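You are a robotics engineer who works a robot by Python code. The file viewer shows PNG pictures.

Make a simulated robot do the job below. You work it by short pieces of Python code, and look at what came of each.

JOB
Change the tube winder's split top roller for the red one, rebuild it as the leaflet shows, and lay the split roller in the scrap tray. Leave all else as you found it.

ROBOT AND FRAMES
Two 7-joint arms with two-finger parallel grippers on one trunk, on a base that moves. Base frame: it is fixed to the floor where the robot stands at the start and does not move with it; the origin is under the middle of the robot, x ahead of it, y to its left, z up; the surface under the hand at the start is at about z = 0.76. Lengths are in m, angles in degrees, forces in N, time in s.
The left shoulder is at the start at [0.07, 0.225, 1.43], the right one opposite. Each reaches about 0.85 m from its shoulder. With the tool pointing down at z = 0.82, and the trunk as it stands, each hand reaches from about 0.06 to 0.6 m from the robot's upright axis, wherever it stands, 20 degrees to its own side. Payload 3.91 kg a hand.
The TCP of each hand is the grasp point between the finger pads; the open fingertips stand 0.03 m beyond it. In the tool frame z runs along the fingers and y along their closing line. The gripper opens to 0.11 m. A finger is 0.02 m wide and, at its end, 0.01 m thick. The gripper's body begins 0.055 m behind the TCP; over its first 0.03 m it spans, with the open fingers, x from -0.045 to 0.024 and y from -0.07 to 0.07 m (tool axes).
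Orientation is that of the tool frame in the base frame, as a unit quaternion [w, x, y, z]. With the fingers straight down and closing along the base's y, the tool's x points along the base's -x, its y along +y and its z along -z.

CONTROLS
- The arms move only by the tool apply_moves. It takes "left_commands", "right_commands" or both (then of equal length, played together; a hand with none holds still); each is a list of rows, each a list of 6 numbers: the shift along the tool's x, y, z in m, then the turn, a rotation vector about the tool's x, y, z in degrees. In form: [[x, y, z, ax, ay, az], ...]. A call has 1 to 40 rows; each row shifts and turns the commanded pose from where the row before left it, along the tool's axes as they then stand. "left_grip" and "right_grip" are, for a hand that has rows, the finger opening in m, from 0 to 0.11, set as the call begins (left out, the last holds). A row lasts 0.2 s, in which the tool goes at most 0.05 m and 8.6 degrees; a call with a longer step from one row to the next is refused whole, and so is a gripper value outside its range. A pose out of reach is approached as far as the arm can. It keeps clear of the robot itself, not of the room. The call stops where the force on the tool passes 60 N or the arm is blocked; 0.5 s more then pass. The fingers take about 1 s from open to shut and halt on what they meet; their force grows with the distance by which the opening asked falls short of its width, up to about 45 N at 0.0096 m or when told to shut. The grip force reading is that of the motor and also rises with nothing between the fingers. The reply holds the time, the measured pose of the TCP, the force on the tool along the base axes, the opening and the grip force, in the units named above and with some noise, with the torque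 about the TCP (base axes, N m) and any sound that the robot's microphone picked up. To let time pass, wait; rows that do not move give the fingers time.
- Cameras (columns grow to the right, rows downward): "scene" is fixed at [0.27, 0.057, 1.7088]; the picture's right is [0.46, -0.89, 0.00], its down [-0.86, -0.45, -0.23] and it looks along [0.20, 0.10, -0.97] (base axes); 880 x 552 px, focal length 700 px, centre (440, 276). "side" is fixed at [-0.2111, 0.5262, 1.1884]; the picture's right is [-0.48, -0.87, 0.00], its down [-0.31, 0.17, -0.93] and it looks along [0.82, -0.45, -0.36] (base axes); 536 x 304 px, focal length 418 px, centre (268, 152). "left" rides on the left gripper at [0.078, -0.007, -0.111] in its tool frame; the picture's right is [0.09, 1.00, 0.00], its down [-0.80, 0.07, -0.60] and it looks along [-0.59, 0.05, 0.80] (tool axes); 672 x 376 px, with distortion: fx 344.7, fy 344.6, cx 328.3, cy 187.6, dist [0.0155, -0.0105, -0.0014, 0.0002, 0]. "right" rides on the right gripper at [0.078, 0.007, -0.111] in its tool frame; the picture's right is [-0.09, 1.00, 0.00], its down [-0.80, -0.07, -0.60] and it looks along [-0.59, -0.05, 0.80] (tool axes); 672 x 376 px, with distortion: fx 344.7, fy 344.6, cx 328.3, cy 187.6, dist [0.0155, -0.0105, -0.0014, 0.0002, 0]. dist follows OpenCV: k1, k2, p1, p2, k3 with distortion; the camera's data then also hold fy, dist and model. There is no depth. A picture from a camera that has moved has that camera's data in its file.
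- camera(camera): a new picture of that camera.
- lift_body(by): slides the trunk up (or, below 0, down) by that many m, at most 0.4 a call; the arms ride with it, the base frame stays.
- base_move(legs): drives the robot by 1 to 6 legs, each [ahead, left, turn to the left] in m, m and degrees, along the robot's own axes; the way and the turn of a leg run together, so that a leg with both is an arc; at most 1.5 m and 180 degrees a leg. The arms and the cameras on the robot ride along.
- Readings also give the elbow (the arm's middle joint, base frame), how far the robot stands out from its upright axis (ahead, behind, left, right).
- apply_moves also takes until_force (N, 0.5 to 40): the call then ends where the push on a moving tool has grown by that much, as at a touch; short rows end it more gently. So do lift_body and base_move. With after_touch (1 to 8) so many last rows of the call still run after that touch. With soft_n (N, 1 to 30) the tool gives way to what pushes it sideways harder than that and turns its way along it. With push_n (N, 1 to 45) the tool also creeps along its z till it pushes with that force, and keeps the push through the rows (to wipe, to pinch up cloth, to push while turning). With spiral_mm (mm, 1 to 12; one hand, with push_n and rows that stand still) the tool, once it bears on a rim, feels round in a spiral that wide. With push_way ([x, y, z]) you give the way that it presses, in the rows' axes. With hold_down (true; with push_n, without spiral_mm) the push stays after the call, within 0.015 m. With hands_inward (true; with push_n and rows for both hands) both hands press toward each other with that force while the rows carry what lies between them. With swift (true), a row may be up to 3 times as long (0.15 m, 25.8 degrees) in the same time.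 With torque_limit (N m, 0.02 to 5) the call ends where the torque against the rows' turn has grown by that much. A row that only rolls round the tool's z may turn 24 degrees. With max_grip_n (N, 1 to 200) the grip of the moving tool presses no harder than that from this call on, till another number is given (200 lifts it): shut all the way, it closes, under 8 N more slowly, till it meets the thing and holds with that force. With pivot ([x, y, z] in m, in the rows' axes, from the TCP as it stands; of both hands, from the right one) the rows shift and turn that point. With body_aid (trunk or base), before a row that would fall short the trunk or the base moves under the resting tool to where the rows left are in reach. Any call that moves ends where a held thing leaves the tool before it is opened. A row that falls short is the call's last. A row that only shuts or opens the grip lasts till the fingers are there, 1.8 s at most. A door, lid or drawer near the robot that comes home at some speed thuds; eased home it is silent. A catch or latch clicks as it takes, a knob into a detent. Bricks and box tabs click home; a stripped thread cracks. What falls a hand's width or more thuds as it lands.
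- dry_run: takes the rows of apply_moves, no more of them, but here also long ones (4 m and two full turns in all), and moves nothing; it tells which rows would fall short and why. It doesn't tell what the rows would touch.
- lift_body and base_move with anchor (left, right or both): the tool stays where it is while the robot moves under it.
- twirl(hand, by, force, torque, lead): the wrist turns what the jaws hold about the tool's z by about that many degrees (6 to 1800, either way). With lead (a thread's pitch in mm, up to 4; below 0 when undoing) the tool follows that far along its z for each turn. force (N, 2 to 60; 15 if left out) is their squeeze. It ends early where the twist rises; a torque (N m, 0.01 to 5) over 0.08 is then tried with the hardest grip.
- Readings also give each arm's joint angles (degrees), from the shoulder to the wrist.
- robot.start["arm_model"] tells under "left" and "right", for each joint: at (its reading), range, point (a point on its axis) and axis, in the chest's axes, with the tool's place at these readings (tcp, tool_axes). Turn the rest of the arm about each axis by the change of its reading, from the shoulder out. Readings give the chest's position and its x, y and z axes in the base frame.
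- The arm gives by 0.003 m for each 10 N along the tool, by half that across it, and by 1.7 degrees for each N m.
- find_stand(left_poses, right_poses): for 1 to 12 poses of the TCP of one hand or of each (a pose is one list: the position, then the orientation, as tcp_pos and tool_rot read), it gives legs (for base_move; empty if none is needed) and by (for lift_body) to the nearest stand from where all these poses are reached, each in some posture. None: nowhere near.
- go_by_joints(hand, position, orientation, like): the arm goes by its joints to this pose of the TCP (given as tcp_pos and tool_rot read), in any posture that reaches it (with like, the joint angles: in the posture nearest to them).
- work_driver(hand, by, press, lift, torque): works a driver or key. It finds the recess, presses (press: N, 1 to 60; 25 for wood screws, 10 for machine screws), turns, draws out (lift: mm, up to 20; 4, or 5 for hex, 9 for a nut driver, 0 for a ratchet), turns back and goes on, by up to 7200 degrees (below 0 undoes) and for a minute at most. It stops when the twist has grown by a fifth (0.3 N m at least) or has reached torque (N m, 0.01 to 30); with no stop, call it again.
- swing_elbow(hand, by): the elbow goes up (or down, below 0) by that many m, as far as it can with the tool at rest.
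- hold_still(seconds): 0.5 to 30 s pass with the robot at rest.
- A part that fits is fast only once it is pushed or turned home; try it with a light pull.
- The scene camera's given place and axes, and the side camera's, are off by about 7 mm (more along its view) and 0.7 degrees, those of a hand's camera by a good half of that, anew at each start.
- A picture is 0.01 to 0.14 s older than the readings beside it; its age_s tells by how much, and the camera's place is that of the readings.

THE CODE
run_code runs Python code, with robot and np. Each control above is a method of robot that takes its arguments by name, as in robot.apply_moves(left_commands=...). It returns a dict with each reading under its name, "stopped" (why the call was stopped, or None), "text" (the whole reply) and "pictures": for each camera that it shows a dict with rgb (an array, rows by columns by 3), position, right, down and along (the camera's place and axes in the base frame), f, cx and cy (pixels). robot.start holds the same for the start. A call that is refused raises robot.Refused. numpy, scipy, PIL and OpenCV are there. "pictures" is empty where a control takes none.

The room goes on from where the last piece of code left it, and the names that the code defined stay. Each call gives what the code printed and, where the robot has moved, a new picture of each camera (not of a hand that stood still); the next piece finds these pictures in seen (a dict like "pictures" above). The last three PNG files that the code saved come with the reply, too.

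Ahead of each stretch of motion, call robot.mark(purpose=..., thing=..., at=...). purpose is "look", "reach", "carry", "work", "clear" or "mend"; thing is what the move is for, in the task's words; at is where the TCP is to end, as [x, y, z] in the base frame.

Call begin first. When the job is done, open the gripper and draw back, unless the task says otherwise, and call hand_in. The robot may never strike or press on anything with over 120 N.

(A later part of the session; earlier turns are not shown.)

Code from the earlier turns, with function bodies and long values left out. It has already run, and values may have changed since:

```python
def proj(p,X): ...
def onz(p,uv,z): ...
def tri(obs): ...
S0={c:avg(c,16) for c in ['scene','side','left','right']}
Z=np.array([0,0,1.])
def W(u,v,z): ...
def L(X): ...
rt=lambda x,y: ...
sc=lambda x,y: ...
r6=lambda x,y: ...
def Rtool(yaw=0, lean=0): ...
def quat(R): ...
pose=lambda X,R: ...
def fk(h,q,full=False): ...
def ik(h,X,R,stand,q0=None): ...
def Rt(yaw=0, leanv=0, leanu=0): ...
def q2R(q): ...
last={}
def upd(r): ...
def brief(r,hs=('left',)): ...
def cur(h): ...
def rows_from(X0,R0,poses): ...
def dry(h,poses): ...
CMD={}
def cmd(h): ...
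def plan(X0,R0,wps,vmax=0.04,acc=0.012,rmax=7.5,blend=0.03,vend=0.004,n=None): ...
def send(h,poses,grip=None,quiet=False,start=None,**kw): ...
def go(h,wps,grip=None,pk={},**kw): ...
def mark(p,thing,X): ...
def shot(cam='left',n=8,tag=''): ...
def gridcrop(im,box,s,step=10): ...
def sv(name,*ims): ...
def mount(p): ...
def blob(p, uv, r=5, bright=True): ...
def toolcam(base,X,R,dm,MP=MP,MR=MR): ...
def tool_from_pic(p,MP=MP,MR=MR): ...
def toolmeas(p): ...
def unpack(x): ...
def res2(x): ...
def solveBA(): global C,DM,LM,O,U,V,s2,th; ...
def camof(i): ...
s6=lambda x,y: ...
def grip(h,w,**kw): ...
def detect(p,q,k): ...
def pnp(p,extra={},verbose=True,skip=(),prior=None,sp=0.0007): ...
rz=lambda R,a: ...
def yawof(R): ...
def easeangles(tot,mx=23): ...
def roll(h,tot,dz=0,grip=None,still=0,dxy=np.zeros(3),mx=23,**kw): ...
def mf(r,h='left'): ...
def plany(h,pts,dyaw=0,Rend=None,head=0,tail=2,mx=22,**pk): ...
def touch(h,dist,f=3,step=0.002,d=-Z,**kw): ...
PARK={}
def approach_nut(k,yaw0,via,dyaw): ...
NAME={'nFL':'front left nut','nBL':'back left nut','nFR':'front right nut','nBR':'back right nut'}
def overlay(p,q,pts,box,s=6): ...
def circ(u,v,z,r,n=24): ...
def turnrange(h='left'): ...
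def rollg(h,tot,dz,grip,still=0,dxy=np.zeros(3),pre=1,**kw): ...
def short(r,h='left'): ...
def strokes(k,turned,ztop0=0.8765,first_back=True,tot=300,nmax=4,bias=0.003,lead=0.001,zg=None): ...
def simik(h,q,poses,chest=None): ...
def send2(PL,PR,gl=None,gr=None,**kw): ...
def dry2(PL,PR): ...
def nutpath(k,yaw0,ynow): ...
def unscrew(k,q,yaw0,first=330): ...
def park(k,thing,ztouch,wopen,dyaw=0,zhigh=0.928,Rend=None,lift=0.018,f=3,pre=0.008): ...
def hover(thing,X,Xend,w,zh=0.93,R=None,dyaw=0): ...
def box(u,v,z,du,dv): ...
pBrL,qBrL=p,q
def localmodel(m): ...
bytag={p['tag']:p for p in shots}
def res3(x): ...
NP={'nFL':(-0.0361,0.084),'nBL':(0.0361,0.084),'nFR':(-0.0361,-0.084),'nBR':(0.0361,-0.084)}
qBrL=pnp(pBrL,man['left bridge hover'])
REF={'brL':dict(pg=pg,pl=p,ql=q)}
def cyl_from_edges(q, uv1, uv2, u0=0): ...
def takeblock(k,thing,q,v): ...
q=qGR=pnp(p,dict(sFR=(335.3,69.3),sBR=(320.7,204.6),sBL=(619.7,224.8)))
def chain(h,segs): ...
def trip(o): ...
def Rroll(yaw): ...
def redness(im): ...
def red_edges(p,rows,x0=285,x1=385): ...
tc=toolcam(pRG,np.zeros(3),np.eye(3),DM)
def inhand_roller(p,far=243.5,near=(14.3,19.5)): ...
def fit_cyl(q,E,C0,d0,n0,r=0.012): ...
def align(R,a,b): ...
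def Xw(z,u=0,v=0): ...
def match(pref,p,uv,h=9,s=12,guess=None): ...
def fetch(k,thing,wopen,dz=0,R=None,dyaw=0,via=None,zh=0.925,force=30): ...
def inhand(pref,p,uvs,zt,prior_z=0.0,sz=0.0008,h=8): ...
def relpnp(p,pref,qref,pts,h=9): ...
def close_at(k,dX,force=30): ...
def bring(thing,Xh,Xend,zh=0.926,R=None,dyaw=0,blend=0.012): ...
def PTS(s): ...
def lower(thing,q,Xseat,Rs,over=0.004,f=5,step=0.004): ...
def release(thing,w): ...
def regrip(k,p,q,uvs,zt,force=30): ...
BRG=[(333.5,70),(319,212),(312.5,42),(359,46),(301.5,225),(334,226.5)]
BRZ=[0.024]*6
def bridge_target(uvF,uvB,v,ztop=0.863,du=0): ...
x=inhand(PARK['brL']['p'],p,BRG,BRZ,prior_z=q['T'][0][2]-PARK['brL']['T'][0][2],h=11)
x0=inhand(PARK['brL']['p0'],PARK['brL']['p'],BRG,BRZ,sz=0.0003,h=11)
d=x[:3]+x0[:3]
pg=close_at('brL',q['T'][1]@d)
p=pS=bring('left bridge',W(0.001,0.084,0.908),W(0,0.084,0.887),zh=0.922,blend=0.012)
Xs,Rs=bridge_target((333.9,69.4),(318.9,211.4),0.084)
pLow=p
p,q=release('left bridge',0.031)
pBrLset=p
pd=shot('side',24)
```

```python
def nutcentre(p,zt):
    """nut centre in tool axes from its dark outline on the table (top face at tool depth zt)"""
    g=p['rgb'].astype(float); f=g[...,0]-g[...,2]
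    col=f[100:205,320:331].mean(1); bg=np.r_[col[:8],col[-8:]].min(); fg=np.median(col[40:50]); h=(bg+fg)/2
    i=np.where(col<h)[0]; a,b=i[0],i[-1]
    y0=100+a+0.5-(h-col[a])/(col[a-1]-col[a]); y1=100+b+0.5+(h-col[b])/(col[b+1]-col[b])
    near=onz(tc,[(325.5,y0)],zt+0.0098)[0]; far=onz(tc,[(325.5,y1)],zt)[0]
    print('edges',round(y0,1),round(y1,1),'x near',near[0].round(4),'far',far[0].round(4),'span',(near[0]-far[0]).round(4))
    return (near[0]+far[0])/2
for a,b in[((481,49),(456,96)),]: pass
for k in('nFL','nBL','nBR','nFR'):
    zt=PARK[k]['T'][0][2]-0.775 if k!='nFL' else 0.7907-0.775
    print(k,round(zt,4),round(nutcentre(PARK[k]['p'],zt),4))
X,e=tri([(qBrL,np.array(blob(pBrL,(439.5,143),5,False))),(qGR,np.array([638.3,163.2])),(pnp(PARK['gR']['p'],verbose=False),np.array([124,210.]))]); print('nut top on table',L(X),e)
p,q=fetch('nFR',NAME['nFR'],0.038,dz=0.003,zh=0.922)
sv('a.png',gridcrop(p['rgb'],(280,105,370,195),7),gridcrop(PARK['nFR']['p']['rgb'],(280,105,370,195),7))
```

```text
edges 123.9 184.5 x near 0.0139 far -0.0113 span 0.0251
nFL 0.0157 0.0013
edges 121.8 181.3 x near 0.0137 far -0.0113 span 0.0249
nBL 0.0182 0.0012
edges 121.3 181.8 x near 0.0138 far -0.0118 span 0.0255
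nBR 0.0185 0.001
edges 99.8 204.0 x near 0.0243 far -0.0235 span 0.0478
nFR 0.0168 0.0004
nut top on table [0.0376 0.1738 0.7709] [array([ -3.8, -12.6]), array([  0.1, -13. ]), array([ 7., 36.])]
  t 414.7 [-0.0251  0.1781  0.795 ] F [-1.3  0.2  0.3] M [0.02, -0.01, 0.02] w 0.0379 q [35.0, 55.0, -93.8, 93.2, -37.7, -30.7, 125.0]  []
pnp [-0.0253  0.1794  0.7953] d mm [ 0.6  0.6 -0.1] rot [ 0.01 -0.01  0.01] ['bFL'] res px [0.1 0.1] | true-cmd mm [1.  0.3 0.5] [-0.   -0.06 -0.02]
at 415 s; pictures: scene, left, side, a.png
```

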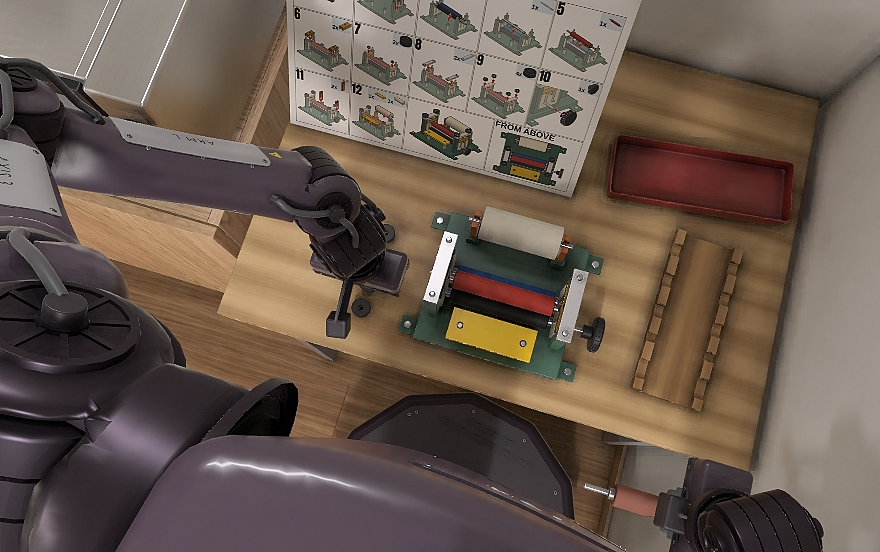

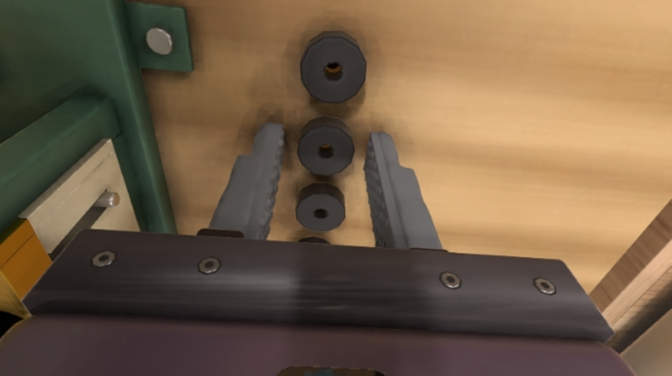

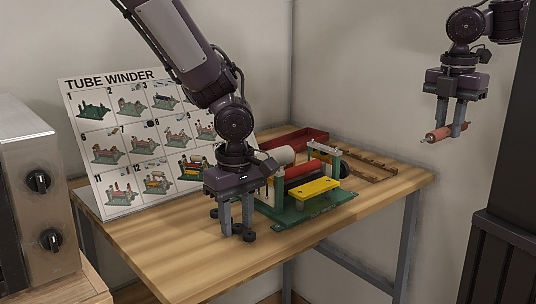

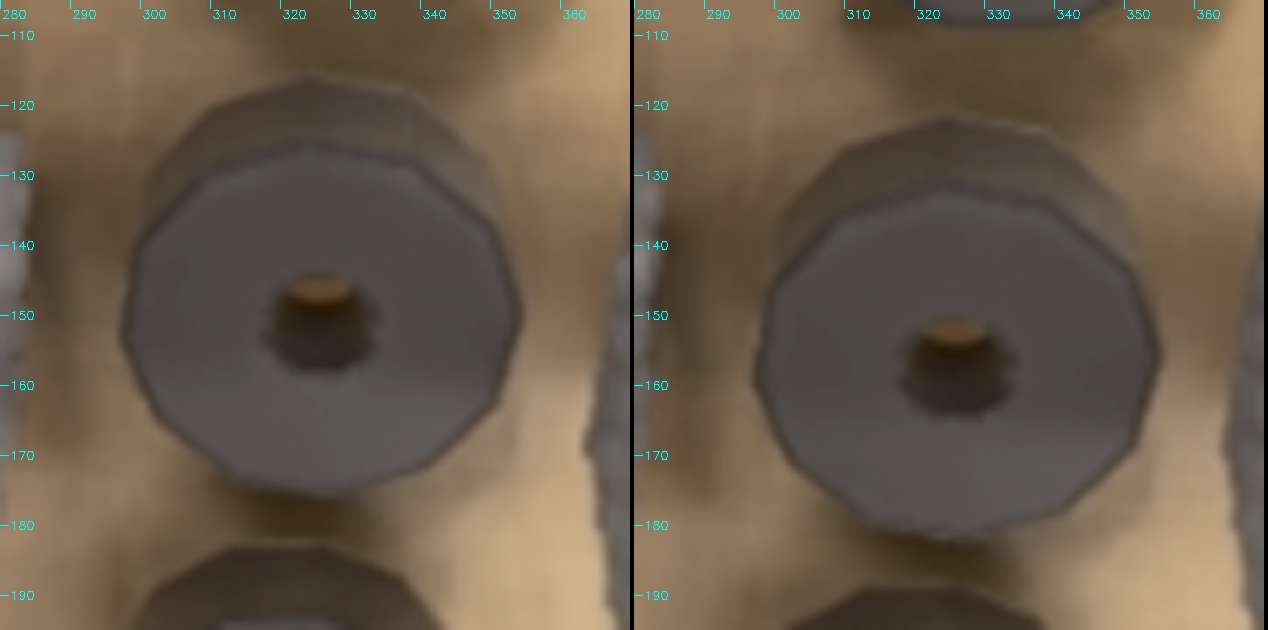

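```python
pN=p;qN=q
def hole(p,uv,r=11):
    g=p['rgb'].astype(float); f=g[...,2]  # blue: low in the hole, both dark wall and wood
    for it in range(3):
        x0,y0=int(uv[0]),int(uv[1]); yy,xx=np.mgrid[y0-r-2:y0+r+3,x0-r-2:x0+r+3]; c=f[yy,xx]; rr=np.hypot(xx+.5-uv[0],(yy+.5-uv[1])*1.1)
        bg=np.median(c[(rr>r*0.85)&(rr<r*1.15)]); fg=np.percentile(c[rr<r*0.5],50); w=np.clip((bg-c)/(bg-fg)*2-0.5,0,1)*(rr<r*0.95)
        uv=np.array([(w*(xx+.5)).sum(),(w*(yy+.5)).sum()])/w.sum()
    return uv
qa=pnp(PARK['nFL']['p'],verbose=False); qb=pnp(PARK['gR']['p'],verbose=False); qc=pnp(PARK['brR']['p'],verbose=False); qd=pnp(pBrLset,verbose=False)
for k,uv in (('nFL',(325.8,160.3)),('nFR',(326,157.5))): print(k,hole(PARK[k]['p'],uv))
trip([(qa,hole(PARK['nFL']['p'],(325.8,160.3))),(qN,hole(pN,(332.8,70),13)),(qb,hole(PARK['gR']['p'],(74,68),13)),(qc,hole(PARK['brR']['p'],proj(qc,W(-0.0645,0.18,0.775))[0],12))])
trip([(qN,hole(pN,(325.9,151.6))),(qb,hole(PARK['gR']['p'],(102,147),11)),(qd,hole(pBrLset,(483,49),8)),(qc,hole(PARK['brR']['p'],proj(qc,W(-0.028,0.18,0.775))[0],10))])
for t in('nutFL gripped','nBL s','nBR free','nFR free'):
    qq=pnp(bytag[t],verbose=False); print(t,L(qq['T'][0]),hole(bytag[t],(325,158)))
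print([ (z,onz(tc,[(325,158)],z)[0].round(4)) for z in(0.016,0.018,0.02)])
```

```text
nFL [325.5337 160.4856]
nFR [326.1478 157.9346]
[-0.0637  0.1791  0.7748] [(0.6, 0.1), (-0.3, -0.9), (1.0, 1.1), (-1.1, -0.3)]
[-0.0283  0.1793  0.7746] [(-0.5, -0.2), (1.2, 0.7), (0.3, -0.5), (-0.7, 0.1)]
nutFL gripped [-0.0347  0.0836  0.8952] [325.3971 159.1591]
nBL s [0.0363 0.0845 0.9039] [325.2182 158.5375]
nBR free [ 0.0358 -0.0838  0.9041] [325.7719 158.4192]
nFR free [-0.0344 -0.0837  0.9012] [325.6574 158.1925]
[(0.016, array([ 0.0025, -0.0002,  0.016 ])), (0.018, array([ 0.0013, -0.0001,  0.018 ])), (0.02, array([0.  , 0.  , 0.02]))]
at 415 s; pictures: none, as the robot has not moved
```

```python
ZN=0.7747
def grab_nut(k,p,q):
    CMD['left']=q['T']; X,R=q['T']; zt=X[2]-ZN
    uv=hole(p,proj(tc,[(0.001,0,zt)])[0]); uv=hole(p,uv); c=onz(tc,[uv],zt)[0]; print('nut at',c,uv)
    d=c-np.array([0.0003,0,0.0178]); assert np.abs(d).max()<0.007
    pg=close_at(k,R@d,25); qg=pnp(pg); zt=qg['T'][0][2]-ZN
    uv=hole(pg,(325,160)); c=onz(tc,[uv],zt)[0]; print('in hand',c,uv)
    return pg,c
def nut_to_stud(k,c,yaw,dyaw):
    R=Rt(yaw); Xh=W(*NP[k],0.8716+0.0144+0.0045)-R@c
    p=bring(NAME[k],Xh,W(*NP[k],0.899),zh=0.926,R=R,dyaw=dyaw,blend=0.013); q=pnp(p); X,R=q['T']
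    print('nut off stud mm',((L(X+R@c)-np.r_[NP[k],0.886])*1e3).round(1))
    sv('a.png',overlay(p,q,circ(*NP[k],0.863,0.00375,12)+circ(*NP[k],0.8716,0.003,12),(270,70,380,200),7))
    return p,q
pg,cN=grab_nut('nFR',pN,qN)
p,q=nut_to_stud('nFR',cN,-15,-15)
```

```text
nut at [0.003  0.0002 0.0206] [325.8955 151.6215]
  t 416.5 [-0.029   0.1806  0.793 ] F [-0.14  0.1   0.01] M [-0.02, 0.0, 0.0] w 0.0235 q [34.6, 54.9, -93.9, 93.0, -37.3, -30.5, 124.7]  []
pnp [-0.0289  0.1803  0.7934] d mm [ 0.3 -0.1  0.1] rot [-0.01 -0.    0.01] ['bFL'] res px [-0.  0.] | true-cmd mm [-0.9  0.7  0.9] [-0.13  0.25  0.07]
in hand [-0.0017  0.0001  0.0187] [324.6915 162.8139]
  t 420.9 [-0.038  -0.0834  0.9083] F [ 0.4  0.  -0.3] M [0.01, 0.0, 0.0] w 0.0235 q [52.1, 16.2, -93.6, 91.9, -75.3, -36.5, 157.8]  []
pnp [-0.0387 -0.0841  0.9078] d mm [-0.3 -0.4 -1. ] rot [-0.05 -0.02  0.04] ['bFR', 'yL', 'yR'] res px [ 0.2  0.1 -0.2 -0.1 -0.  -0.1] | true-cmd mm [-1.  -0.5 -1.4] [-0.13  0.19  0.04]
nut off stud mm [-1.1 -0.5  3.1]
at 421 s; pictures: scene, left, side, a.png
```

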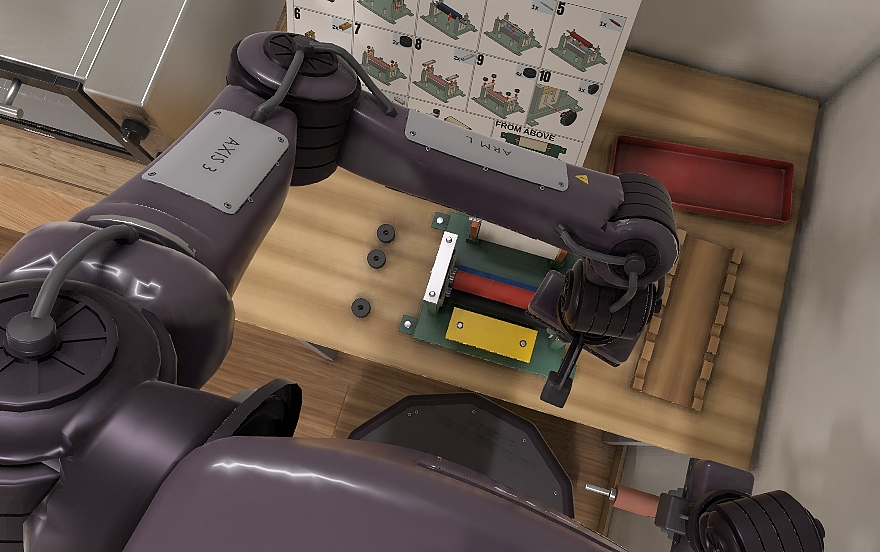

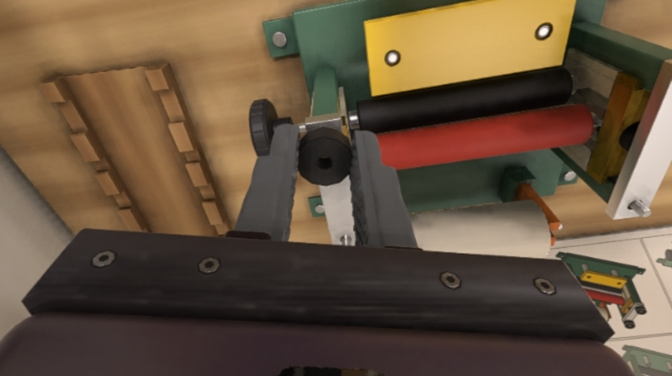

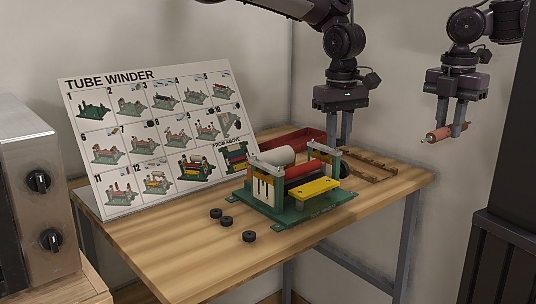

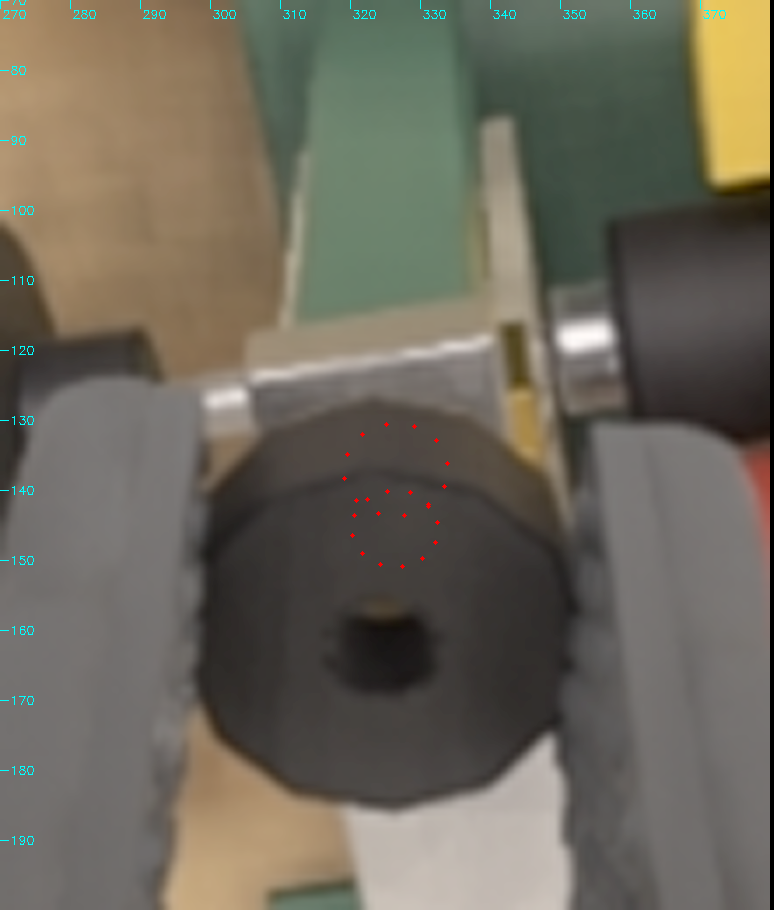

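```python
def nut_lower(k,q,c,yaw):
    R=Rt(yaw); Xs=W(*NP[k],0.8814)-R@c
    X=q['T'][0]; Xs[:2]=X[:2]+(Xs[:2]-X[:2])*0.85
    r,p,q=lower(NAME[k],q,Xs,R,over=0.006,f=4,step=0.0025); X,R=q['T']
    print('nut top now',L(X+R@c)); return r,p,q
r,p,q=nut_lower('nFR',q,cN,-15)
sv('a.png',gridcrop(p['rgb'],(280,105,370,195),7))
```

```text
t 422.7 [-0.0372 -0.0831  0.9003] F [-0.3 -0.4 -1.6] M [-0.04, 0.04, 0.0] w 0.0235 q [51.6, 16.1, -94.1, 90.7, -74.0, -37.1, 156.4] stopped in row 7 (left hand): the force on the tool changed by as much as was asked; the commanded pose now lies on the row's line, as far along as the tool got []
pnp [-0.0372 -0.0836  0.9001] d mm [ 0.  -0.8 -0.3] rot [-0.04 -0.02  0.02] ['bBL', 'bFR', 'yL', 'yR'] res px [ 0.1 -0.  -0.   0.  -0.2 -0.   0.  -0. ] | true-cmd mm [ 0.7  0.1 -0.2] [ 0.06 -0.16 -0.02]
z above seat mm -0.0
nut top now [-0.0355 -0.084   0.8814]
at 423 s; pictures: scene, left, side, a.png
```

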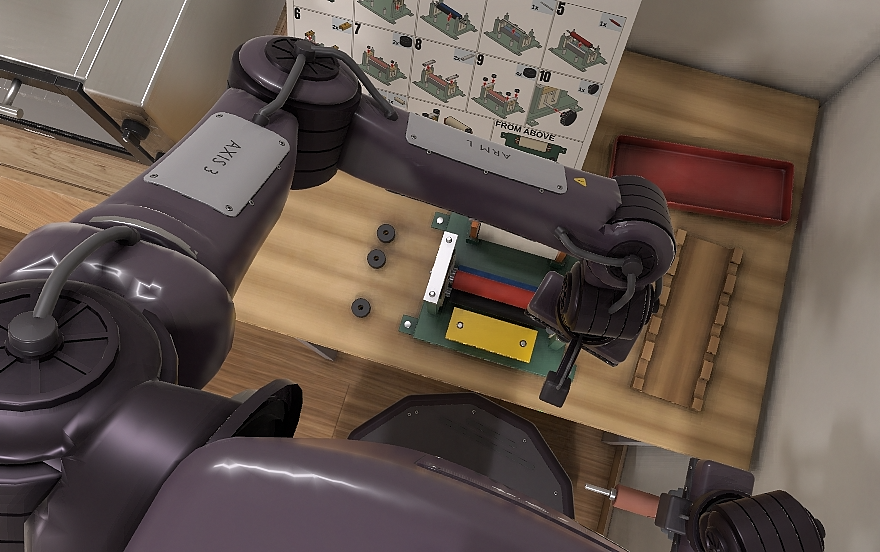

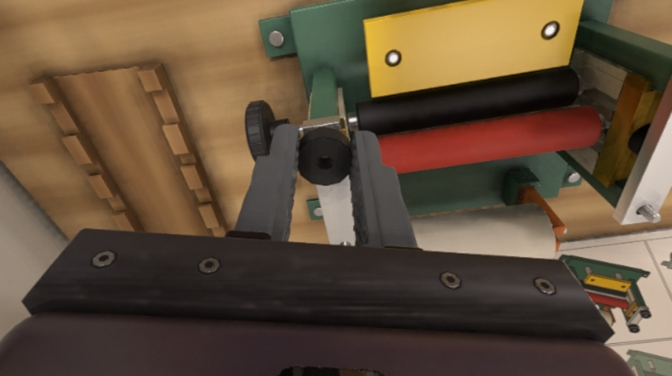

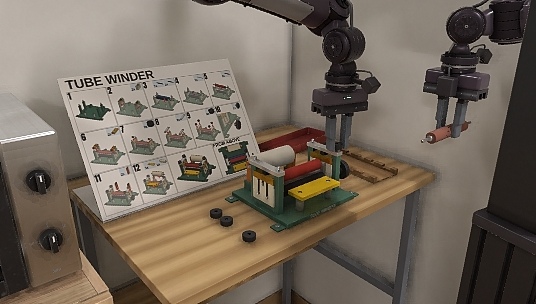

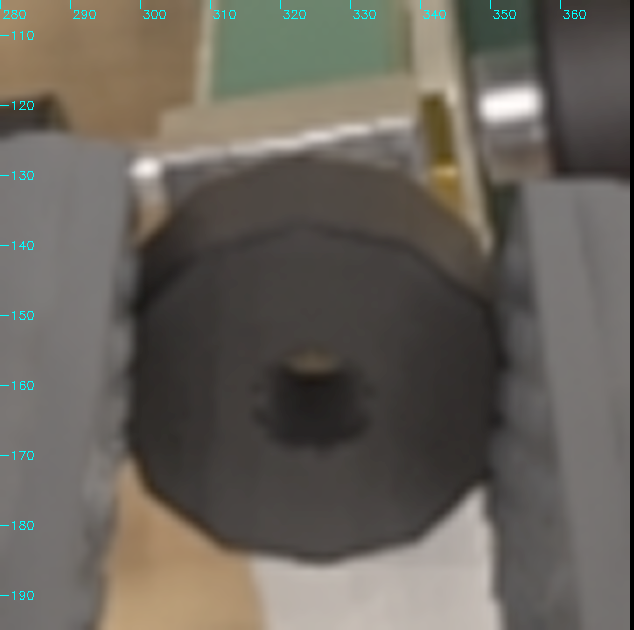

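```python
import inspect
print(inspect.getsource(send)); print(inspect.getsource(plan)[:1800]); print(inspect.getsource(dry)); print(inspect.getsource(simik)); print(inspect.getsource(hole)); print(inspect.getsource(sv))
print(last['text'])
print({k:(L(v['T'][0]),yawof(v['T'][1])) for k,v in PARK.items()})
p=shot(tag='now'); q=pnp(p)
from PIL import Image
Image.fromarray(p['rgb']).resize((1344,752)).save('a.png')
Image.fromarray(shot('scene')['rgb']).resize((1320,828)).save('b.png')
Image.fromarray(shot('side')['rgb']).resize((1072,608)).save('c.png')
print(turnrange())
```

```text
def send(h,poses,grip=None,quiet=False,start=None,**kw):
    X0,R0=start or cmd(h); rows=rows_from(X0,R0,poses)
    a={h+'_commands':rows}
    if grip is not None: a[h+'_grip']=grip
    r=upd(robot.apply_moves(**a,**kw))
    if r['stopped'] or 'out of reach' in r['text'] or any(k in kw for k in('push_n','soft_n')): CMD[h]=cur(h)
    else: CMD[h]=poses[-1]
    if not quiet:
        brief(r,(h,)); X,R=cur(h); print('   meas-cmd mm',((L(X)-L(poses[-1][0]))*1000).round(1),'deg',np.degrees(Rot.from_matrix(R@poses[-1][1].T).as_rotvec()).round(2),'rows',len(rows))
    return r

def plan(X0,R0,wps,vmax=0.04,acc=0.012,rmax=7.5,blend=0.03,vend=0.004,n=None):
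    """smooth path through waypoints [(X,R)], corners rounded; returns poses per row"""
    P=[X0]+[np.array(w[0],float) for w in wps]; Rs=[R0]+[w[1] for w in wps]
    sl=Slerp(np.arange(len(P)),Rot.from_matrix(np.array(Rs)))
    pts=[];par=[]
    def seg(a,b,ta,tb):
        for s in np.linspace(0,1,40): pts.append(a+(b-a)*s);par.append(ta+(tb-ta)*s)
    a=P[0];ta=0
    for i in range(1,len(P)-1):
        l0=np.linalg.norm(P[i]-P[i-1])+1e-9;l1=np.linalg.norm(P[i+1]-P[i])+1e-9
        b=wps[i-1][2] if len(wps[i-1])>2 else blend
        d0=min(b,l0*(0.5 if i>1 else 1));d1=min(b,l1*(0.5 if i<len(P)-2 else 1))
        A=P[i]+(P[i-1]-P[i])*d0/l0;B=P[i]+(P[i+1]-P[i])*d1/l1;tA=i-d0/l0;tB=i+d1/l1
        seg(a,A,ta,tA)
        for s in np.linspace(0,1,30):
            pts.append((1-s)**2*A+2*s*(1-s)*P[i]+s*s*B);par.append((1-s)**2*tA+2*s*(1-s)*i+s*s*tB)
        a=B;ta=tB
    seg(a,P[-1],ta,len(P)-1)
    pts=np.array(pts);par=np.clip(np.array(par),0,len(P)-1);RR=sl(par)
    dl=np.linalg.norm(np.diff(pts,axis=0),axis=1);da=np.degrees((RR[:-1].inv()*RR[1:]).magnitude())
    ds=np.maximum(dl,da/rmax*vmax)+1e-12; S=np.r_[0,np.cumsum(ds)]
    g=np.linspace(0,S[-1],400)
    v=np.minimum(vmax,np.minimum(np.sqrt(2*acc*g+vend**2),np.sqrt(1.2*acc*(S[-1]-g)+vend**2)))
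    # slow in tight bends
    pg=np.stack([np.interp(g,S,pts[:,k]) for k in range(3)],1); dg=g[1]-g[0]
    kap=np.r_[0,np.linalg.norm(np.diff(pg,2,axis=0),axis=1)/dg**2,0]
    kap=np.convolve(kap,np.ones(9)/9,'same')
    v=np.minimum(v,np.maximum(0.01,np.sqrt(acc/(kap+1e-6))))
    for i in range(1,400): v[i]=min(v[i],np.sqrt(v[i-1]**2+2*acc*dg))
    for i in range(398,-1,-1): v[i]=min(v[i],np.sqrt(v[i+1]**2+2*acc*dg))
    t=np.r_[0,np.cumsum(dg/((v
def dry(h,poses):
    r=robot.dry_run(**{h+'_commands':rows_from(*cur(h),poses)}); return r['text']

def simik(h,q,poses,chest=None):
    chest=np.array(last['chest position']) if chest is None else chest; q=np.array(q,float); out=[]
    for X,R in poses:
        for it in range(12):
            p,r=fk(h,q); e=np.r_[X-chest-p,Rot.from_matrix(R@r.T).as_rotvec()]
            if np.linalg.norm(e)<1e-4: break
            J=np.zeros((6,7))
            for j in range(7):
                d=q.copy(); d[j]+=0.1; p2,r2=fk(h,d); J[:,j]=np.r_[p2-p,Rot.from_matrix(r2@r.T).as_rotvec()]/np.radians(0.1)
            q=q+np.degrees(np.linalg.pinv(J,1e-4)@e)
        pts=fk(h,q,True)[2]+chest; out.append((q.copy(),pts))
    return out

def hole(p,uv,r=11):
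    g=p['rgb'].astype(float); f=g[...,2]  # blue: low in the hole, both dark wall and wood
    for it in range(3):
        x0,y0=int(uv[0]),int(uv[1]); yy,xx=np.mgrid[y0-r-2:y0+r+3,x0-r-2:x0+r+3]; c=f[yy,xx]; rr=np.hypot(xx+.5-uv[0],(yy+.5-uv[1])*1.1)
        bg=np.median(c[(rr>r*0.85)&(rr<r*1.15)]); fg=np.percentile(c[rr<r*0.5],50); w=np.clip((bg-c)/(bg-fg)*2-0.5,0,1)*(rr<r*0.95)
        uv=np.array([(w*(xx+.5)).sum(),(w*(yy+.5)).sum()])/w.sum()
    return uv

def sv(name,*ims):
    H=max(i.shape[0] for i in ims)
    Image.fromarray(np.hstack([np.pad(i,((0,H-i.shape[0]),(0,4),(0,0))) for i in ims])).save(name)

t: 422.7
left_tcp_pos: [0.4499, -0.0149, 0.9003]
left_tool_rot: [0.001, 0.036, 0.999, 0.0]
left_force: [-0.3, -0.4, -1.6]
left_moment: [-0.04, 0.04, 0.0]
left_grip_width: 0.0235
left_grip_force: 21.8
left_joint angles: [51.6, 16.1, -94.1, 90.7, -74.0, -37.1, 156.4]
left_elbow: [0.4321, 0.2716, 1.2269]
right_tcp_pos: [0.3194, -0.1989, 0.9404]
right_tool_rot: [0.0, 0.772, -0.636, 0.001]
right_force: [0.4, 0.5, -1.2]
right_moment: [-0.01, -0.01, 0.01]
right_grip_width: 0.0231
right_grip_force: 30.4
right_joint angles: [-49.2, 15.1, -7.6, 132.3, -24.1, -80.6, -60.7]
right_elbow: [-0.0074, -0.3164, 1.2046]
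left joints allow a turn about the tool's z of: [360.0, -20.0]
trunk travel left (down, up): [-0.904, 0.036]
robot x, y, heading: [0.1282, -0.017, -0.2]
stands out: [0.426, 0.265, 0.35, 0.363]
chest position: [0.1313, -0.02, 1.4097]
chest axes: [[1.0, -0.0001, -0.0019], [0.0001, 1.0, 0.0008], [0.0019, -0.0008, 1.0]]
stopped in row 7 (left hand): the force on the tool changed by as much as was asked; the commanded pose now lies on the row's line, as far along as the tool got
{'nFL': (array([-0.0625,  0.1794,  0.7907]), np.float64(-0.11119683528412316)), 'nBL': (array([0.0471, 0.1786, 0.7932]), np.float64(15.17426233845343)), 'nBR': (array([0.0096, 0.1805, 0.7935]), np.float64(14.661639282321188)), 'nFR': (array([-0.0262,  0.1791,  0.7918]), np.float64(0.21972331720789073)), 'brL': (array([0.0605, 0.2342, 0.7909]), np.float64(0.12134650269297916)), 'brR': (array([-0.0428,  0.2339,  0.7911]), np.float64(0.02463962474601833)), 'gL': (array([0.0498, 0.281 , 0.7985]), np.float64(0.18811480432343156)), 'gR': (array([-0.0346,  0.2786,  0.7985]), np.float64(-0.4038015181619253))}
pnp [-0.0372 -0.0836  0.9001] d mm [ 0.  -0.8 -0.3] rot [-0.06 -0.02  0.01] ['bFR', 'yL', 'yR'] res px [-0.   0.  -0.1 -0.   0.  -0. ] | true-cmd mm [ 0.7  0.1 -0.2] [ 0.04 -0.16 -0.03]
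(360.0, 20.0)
at 423 s; pictures: a.png, b.png, c.png
```

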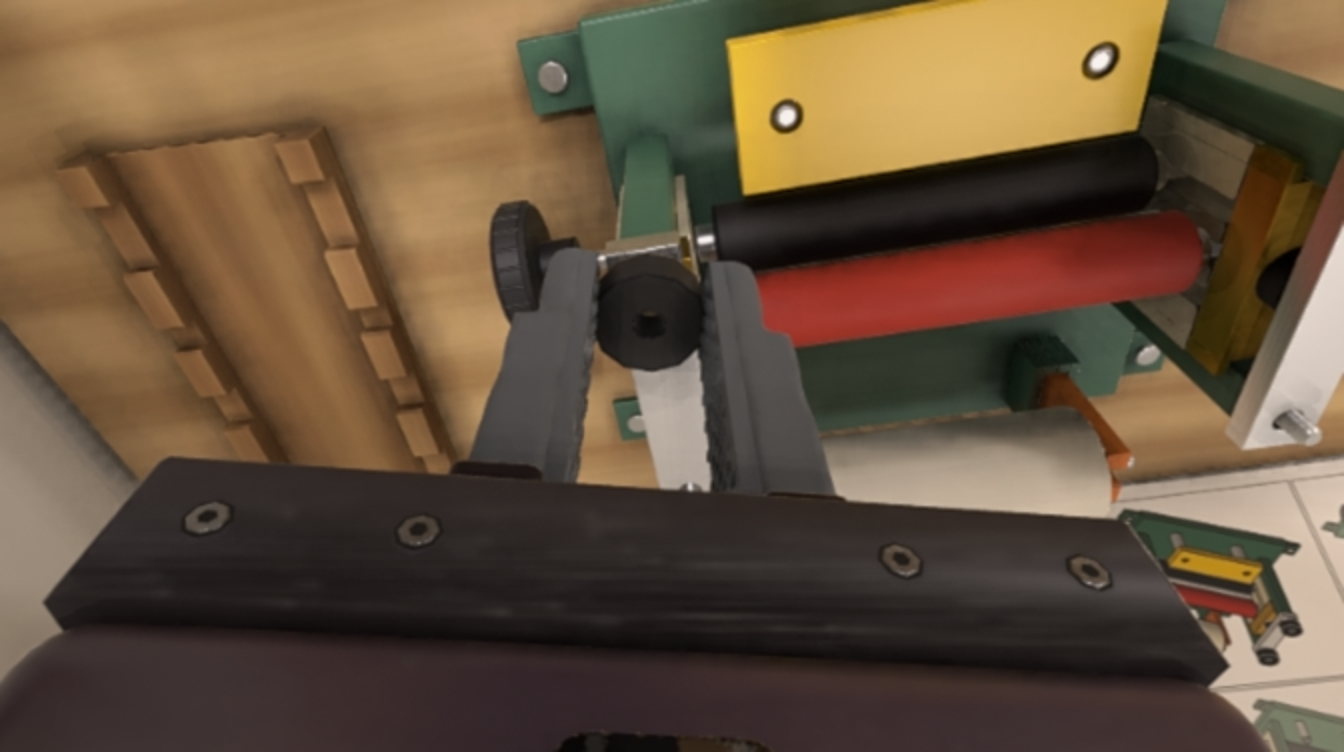

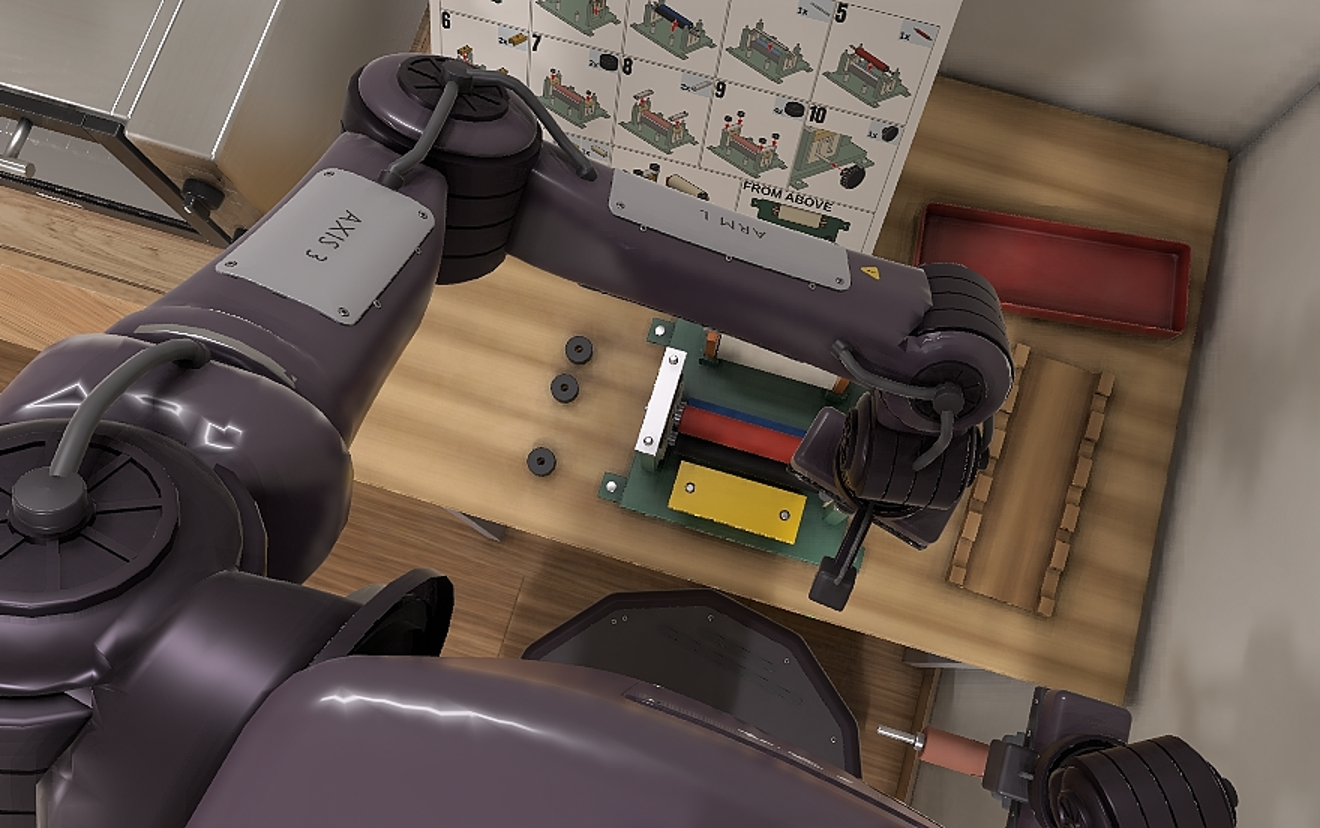

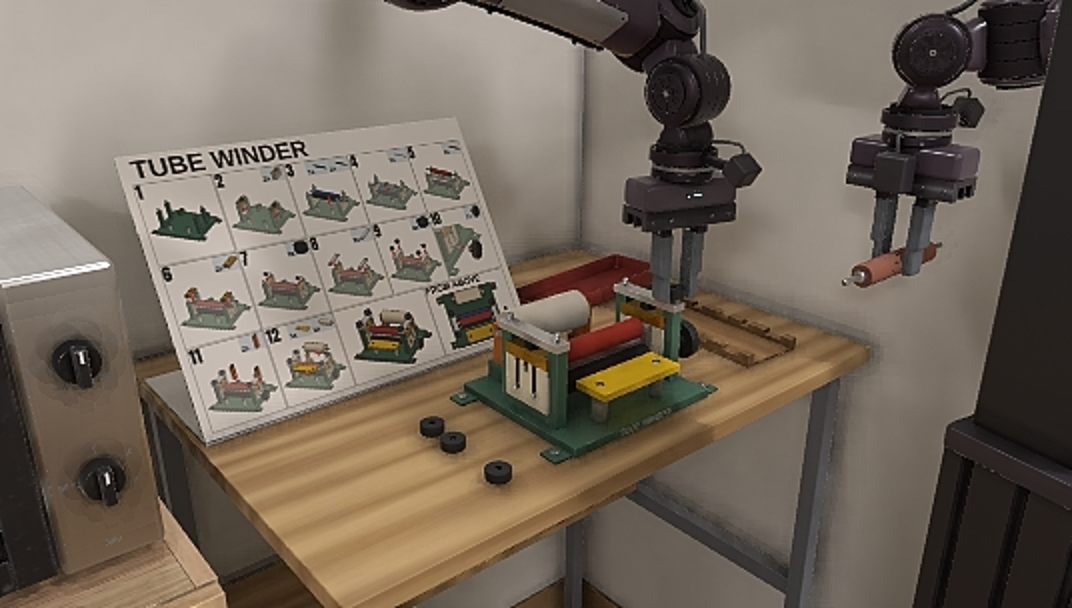

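```python
def orbit(c,tot,dz,press=0.0006,mx=22,**kw):
    X0,R0=cmd('left'); c2=np.array([c[0],c[1],0]); A=X0+R0@c2; a=easeangles(tot,mx)
    P=[]
    for i,b in enumerate(a):
        R=rz(R0,b); P.append((A-R@c2+Z*(dz*b/tot-press*min(1,(i+1)/2)),R))
    return send('left',P,quiet=True,swift=True,**kw)
CMD['left']=q['T']
X,R=q['T']; print(L(X+R@cN),yawof(R))
mark('work','front right nut',W(*NP['nFR'],0.899))
r=orbit(cN,-300,-0.00083,torque_limit=0.15); short(r); print(r['text'])
p=shot(tag='nFR stroke1'); q=pnp(p); X,R=q['T']; print(L(X+R@cN),yawof(R))
Image.fromarray(p['rgb']).resize((1344,752)).save('a.png')
```

```text
[-0.0355 -0.084   0.8814] -15.030545800088923
  t 426.3 [-0.0362 -0.0837  0.8993] F [0.3 0.3 2.8] M [-0.01, -0.04, 0.01] w 0.0235 q [78.2, 3.4, -128.0, 94.3, -52.4, -14.7, -124.0]  []
t: 426.3
left_tcp_pos: [0.451, -0.0153, 0.8993]
left_tool_rot: [0.003, -0.469, 0.883, 0.002]
left_force: [0.3, 0.3, 2.8]
left_moment: [-0.01, -0.04, 0.01]
left_grip_width: 0.0235
left_grip_force: 22.2
left_joint angles: [78.2, 3.4, -128.0, 94.3, -52.4, -14.7, -124.0]
left_elbow: [0.487, 0.2073, 1.335]
right_tcp_pos: [0.3193, -0.1986, 0.9403]
right_tool_rot: [0.0, 0.772, -0.635, 0.001]
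right_force: [0.8, 0.5, -0.8]
right_moment: [0.01, 0.01, -0.03]
right_grip_width: 0.0231
right_grip_force: 30.2
right_joint angles: [-49.1, 15.4, -7.8, 132.1, -24.1, -80.4, -60.5]
right_elbow: [-0.0072, -0.323, 1.2063]
left joints allow a turn about the tool's z of: [60.0, -320.0]
trunk travel left (down, up): [-0.904, 0.036]
robot x, y, heading: [0.1282, -0.017, -0.2]
stands out: [0.427, 0.265, 0.293, 0.364]
chest position: [0.1315, -0.02, 1.4097]
chest axes: [[1.0, 0.0001, -0.0021], [-0.0001, 1.0, 0.0006], [0.0021, -0.0006, 1.0]]
pnp [-0.0367 -0.0853  0.8992] d mm [-0.4 -1.5 -0.2] rot [-0.06  0.02  0.02] ['bBR', 'bFR', 'yL', 'yR'] res px [ 0.  -0.3 -0.5  0.1  0.1  0.1  0.3 -0.1] | true-cmd mm [-0.  -0.1  0.6] [ 0.17 -0.15  0.07]
[-0.0355 -0.084   0.8805] 45.037539229430934
at 426 s; pictures: scene, left, side, a.png
```

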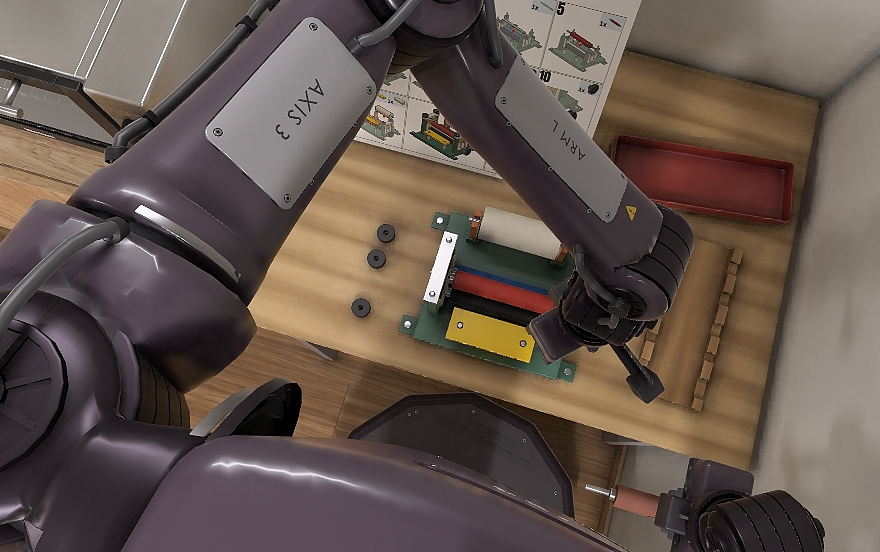

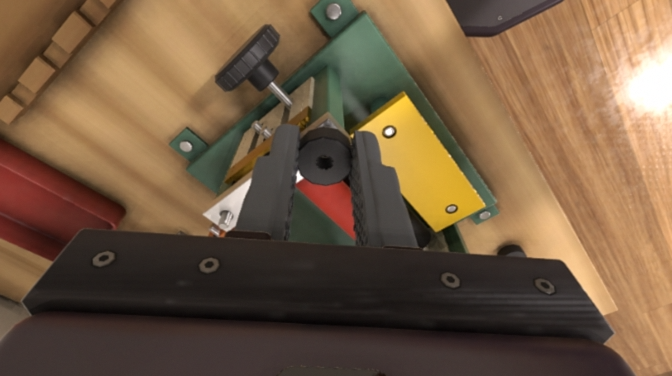

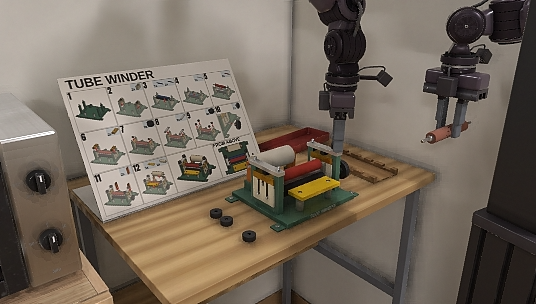

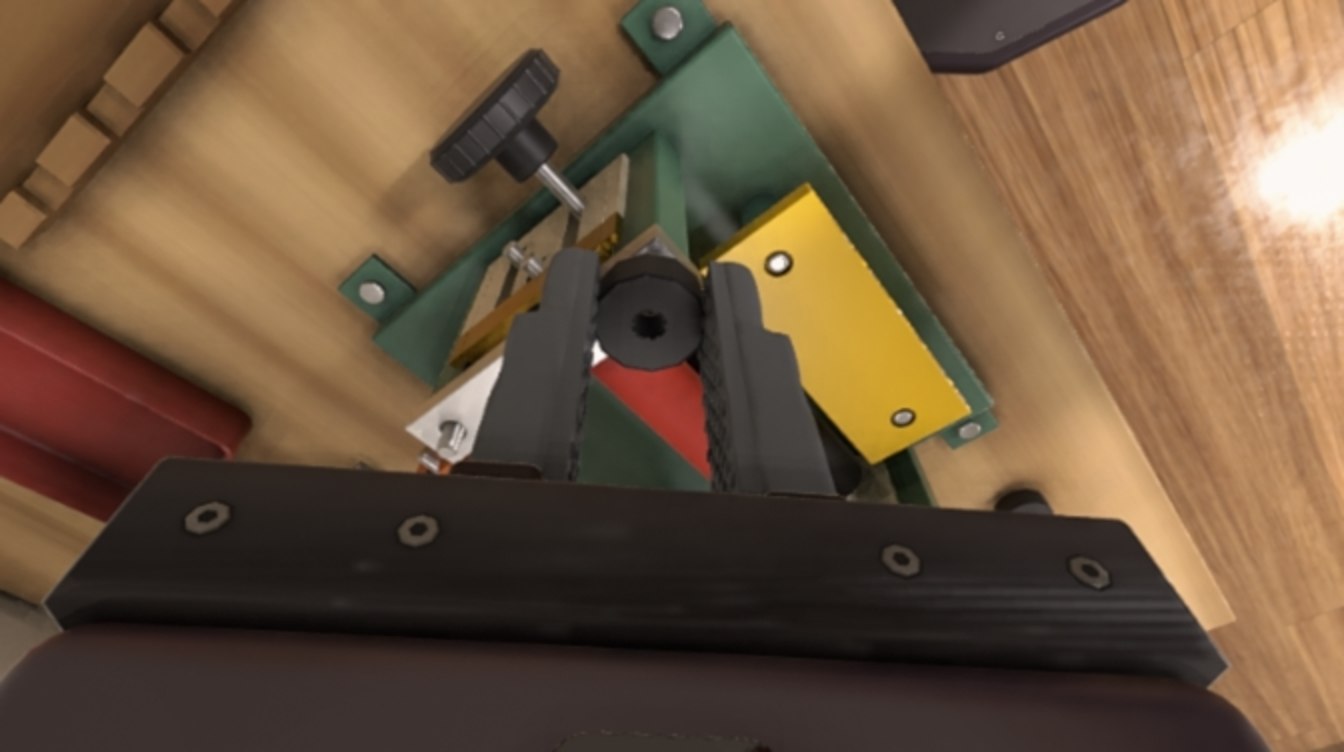

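```python
def back(tot,A=None,dz=0,w=0.034):
    X0,R0=cmd('left'); a=easeangles(tot,23); d=Z*dz
    if A is not None: d=d+np.r_[A[:2]-X0[:2],0]
    P=[(X0,R0)]+[(X0+d*b/tot,rz(R0,b)) for b in a]
    return send('left',P,w,quiet=True,**({'swift':True} if np.linalg.norm(d[:2])>1e-5 else {}))
def down(tot,tl=0.15,force=25,pitch=0.001):
    r=rollg('left',-tot,-pitch*tot/360,0.0,quiet=True,max_grip_n=force,torque_limit=tl); short(r); print('     yaw',round(yawof(cur('left')[1]),1)); return r
A=W(-0.0358,-0.084,0)
tot=300
mark('work','front right nut',W(*NP['nFR'],0.896))
r=back(300,A,dz=0.0004); short(r)
r=down(300)
if not r['stopped']:
    r=back(300); short(r); r=down(300)
if not r['stopped']:
    r=back(300); short(r); r=down(300)
print(r['text'])
p=shot(tag='nFR stroke4'); q=pnp(p); X,R=q['T']; print(L(X),yawof(R))
Image.fromarray(p['rgb']).resize((1344,752)).save('a.png')
```

```text
t 430.4 [-0.0359 -0.0848  0.8982] F [ 0.3  0.3 -0.1] M [0.02, -0.03, -0.02] w 0.0343 q [47.7, 16.0, -89.0, 89.4, -76.7, -40.4, 154.4]  []
  t 434.8 [-0.0352 -0.0827  0.8982] F [1.5 1.3 1.8] M [-0.01, 0.0, 0.02] w 0.0249 q [79.1, 2.8, -129.3, 94.2, -51.2, -13.8, -123.5]  []
     yaw 45.1
  t 438.8 [-0.0353 -0.0824  0.8981] F [-0.3 -0.3 -0.2] M [-0.03, 0.04, 0.01] w 0.0337 q [45.4, 16.2, -86.5, 88.9, -77.5, -42.5, 152.7]  []
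  t 443.2 [-0.0358 -0.0841  0.8969] F [1.6 0.7 2.8] M [-0.02, -0.04, 0.01] w 0.0249 q [79.8, 2.3, -130.1, 94.6, -50.5, -13.4, -122.7]  []
     yaw 45.1
  t 447.4 [-0.0351 -0.0834  0.8957] F [ 0.  -0.8  0.4] M [-0.02, -0.03, 0.03] w 0.0338 q [45.1, 16.2, -86.0, 88.4, -77.4, -42.3, 151.9]  []
  t 452.1 [-0.0363 -0.0847  0.8948] F [ 1.9  0.3 -0.4] M [-0.02, -0.03, -0.02] w 0.0232 q [78.0, 3.5, -128.5, 93.9, -51.6, -14.6, -124.8]  []
     yaw 44.8
t: 452.1
left_tcp_pos: [0.4511, -0.0163, 0.8948]
left_tool_rot: [-0.001, -0.467, 0.884, 0.001]
left_force: [1.9, 0.3, -0.4]
left_moment: [-0.02, -0.03, -0.02]
left_grip_width: 0.0232
left_grip_force: 26.6
left_joint angles: [78.0, 3.5, -128.5, 93.9, -51.6, -14.6, -124.8]
left_elbow: [0.491, 0.2068, 1.3363]
right_tcp_pos: [0.3197, -0.1988, 0.9405]
right_tool_rot: [0.0, 0.772, -0.636, 0.001]
right_force: [-0.1, -0.1, -0.7]
right_moment: [0.0, -0.01, 0.04]
right_grip_width: 0.0231
right_grip_force: 30.2
right_joint angles: [-49.2, 15.3, -7.6, 132.3, -24.4, -80.5, -60.3]
right_elbow: [-0.0095, -0.3222, 1.2054]
left joints allow a turn about the tool's z of: [60.0, -330.0]
trunk travel left (down, up): [-0.904, 0.036]
robot x, y, heading: [0.1282, -0.017, -0.2]
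stands out: [0.427, 0.265, 0.293, 0.363]
chest position: [0.1317, -0.021, 1.4093]
chest axes: [[1.0, 0.0, -0.0025], [0.0, 1.0, 0.0007], [0.0025, -0.0007, 1.0]]
pnp [-0.0356 -0.0844  0.8952] d mm [ 0.2 -0.1 -0.6] rot [-0.01 -0.01  0.06] ['bBR', 'bFR', 'yL', 'yR'] res px [ 0.1 -0.2 -0.3  0.3  0.1 -0.1  0.1 -0.1] | true-cmd mm [ 0.2 -0.4 -1.4] [-0.    0.13 -0.13]
[-0.0356 -0.0844  0.8952] 44.83991042839864
at 452 s; pictures: scene, left, side, a.png
```

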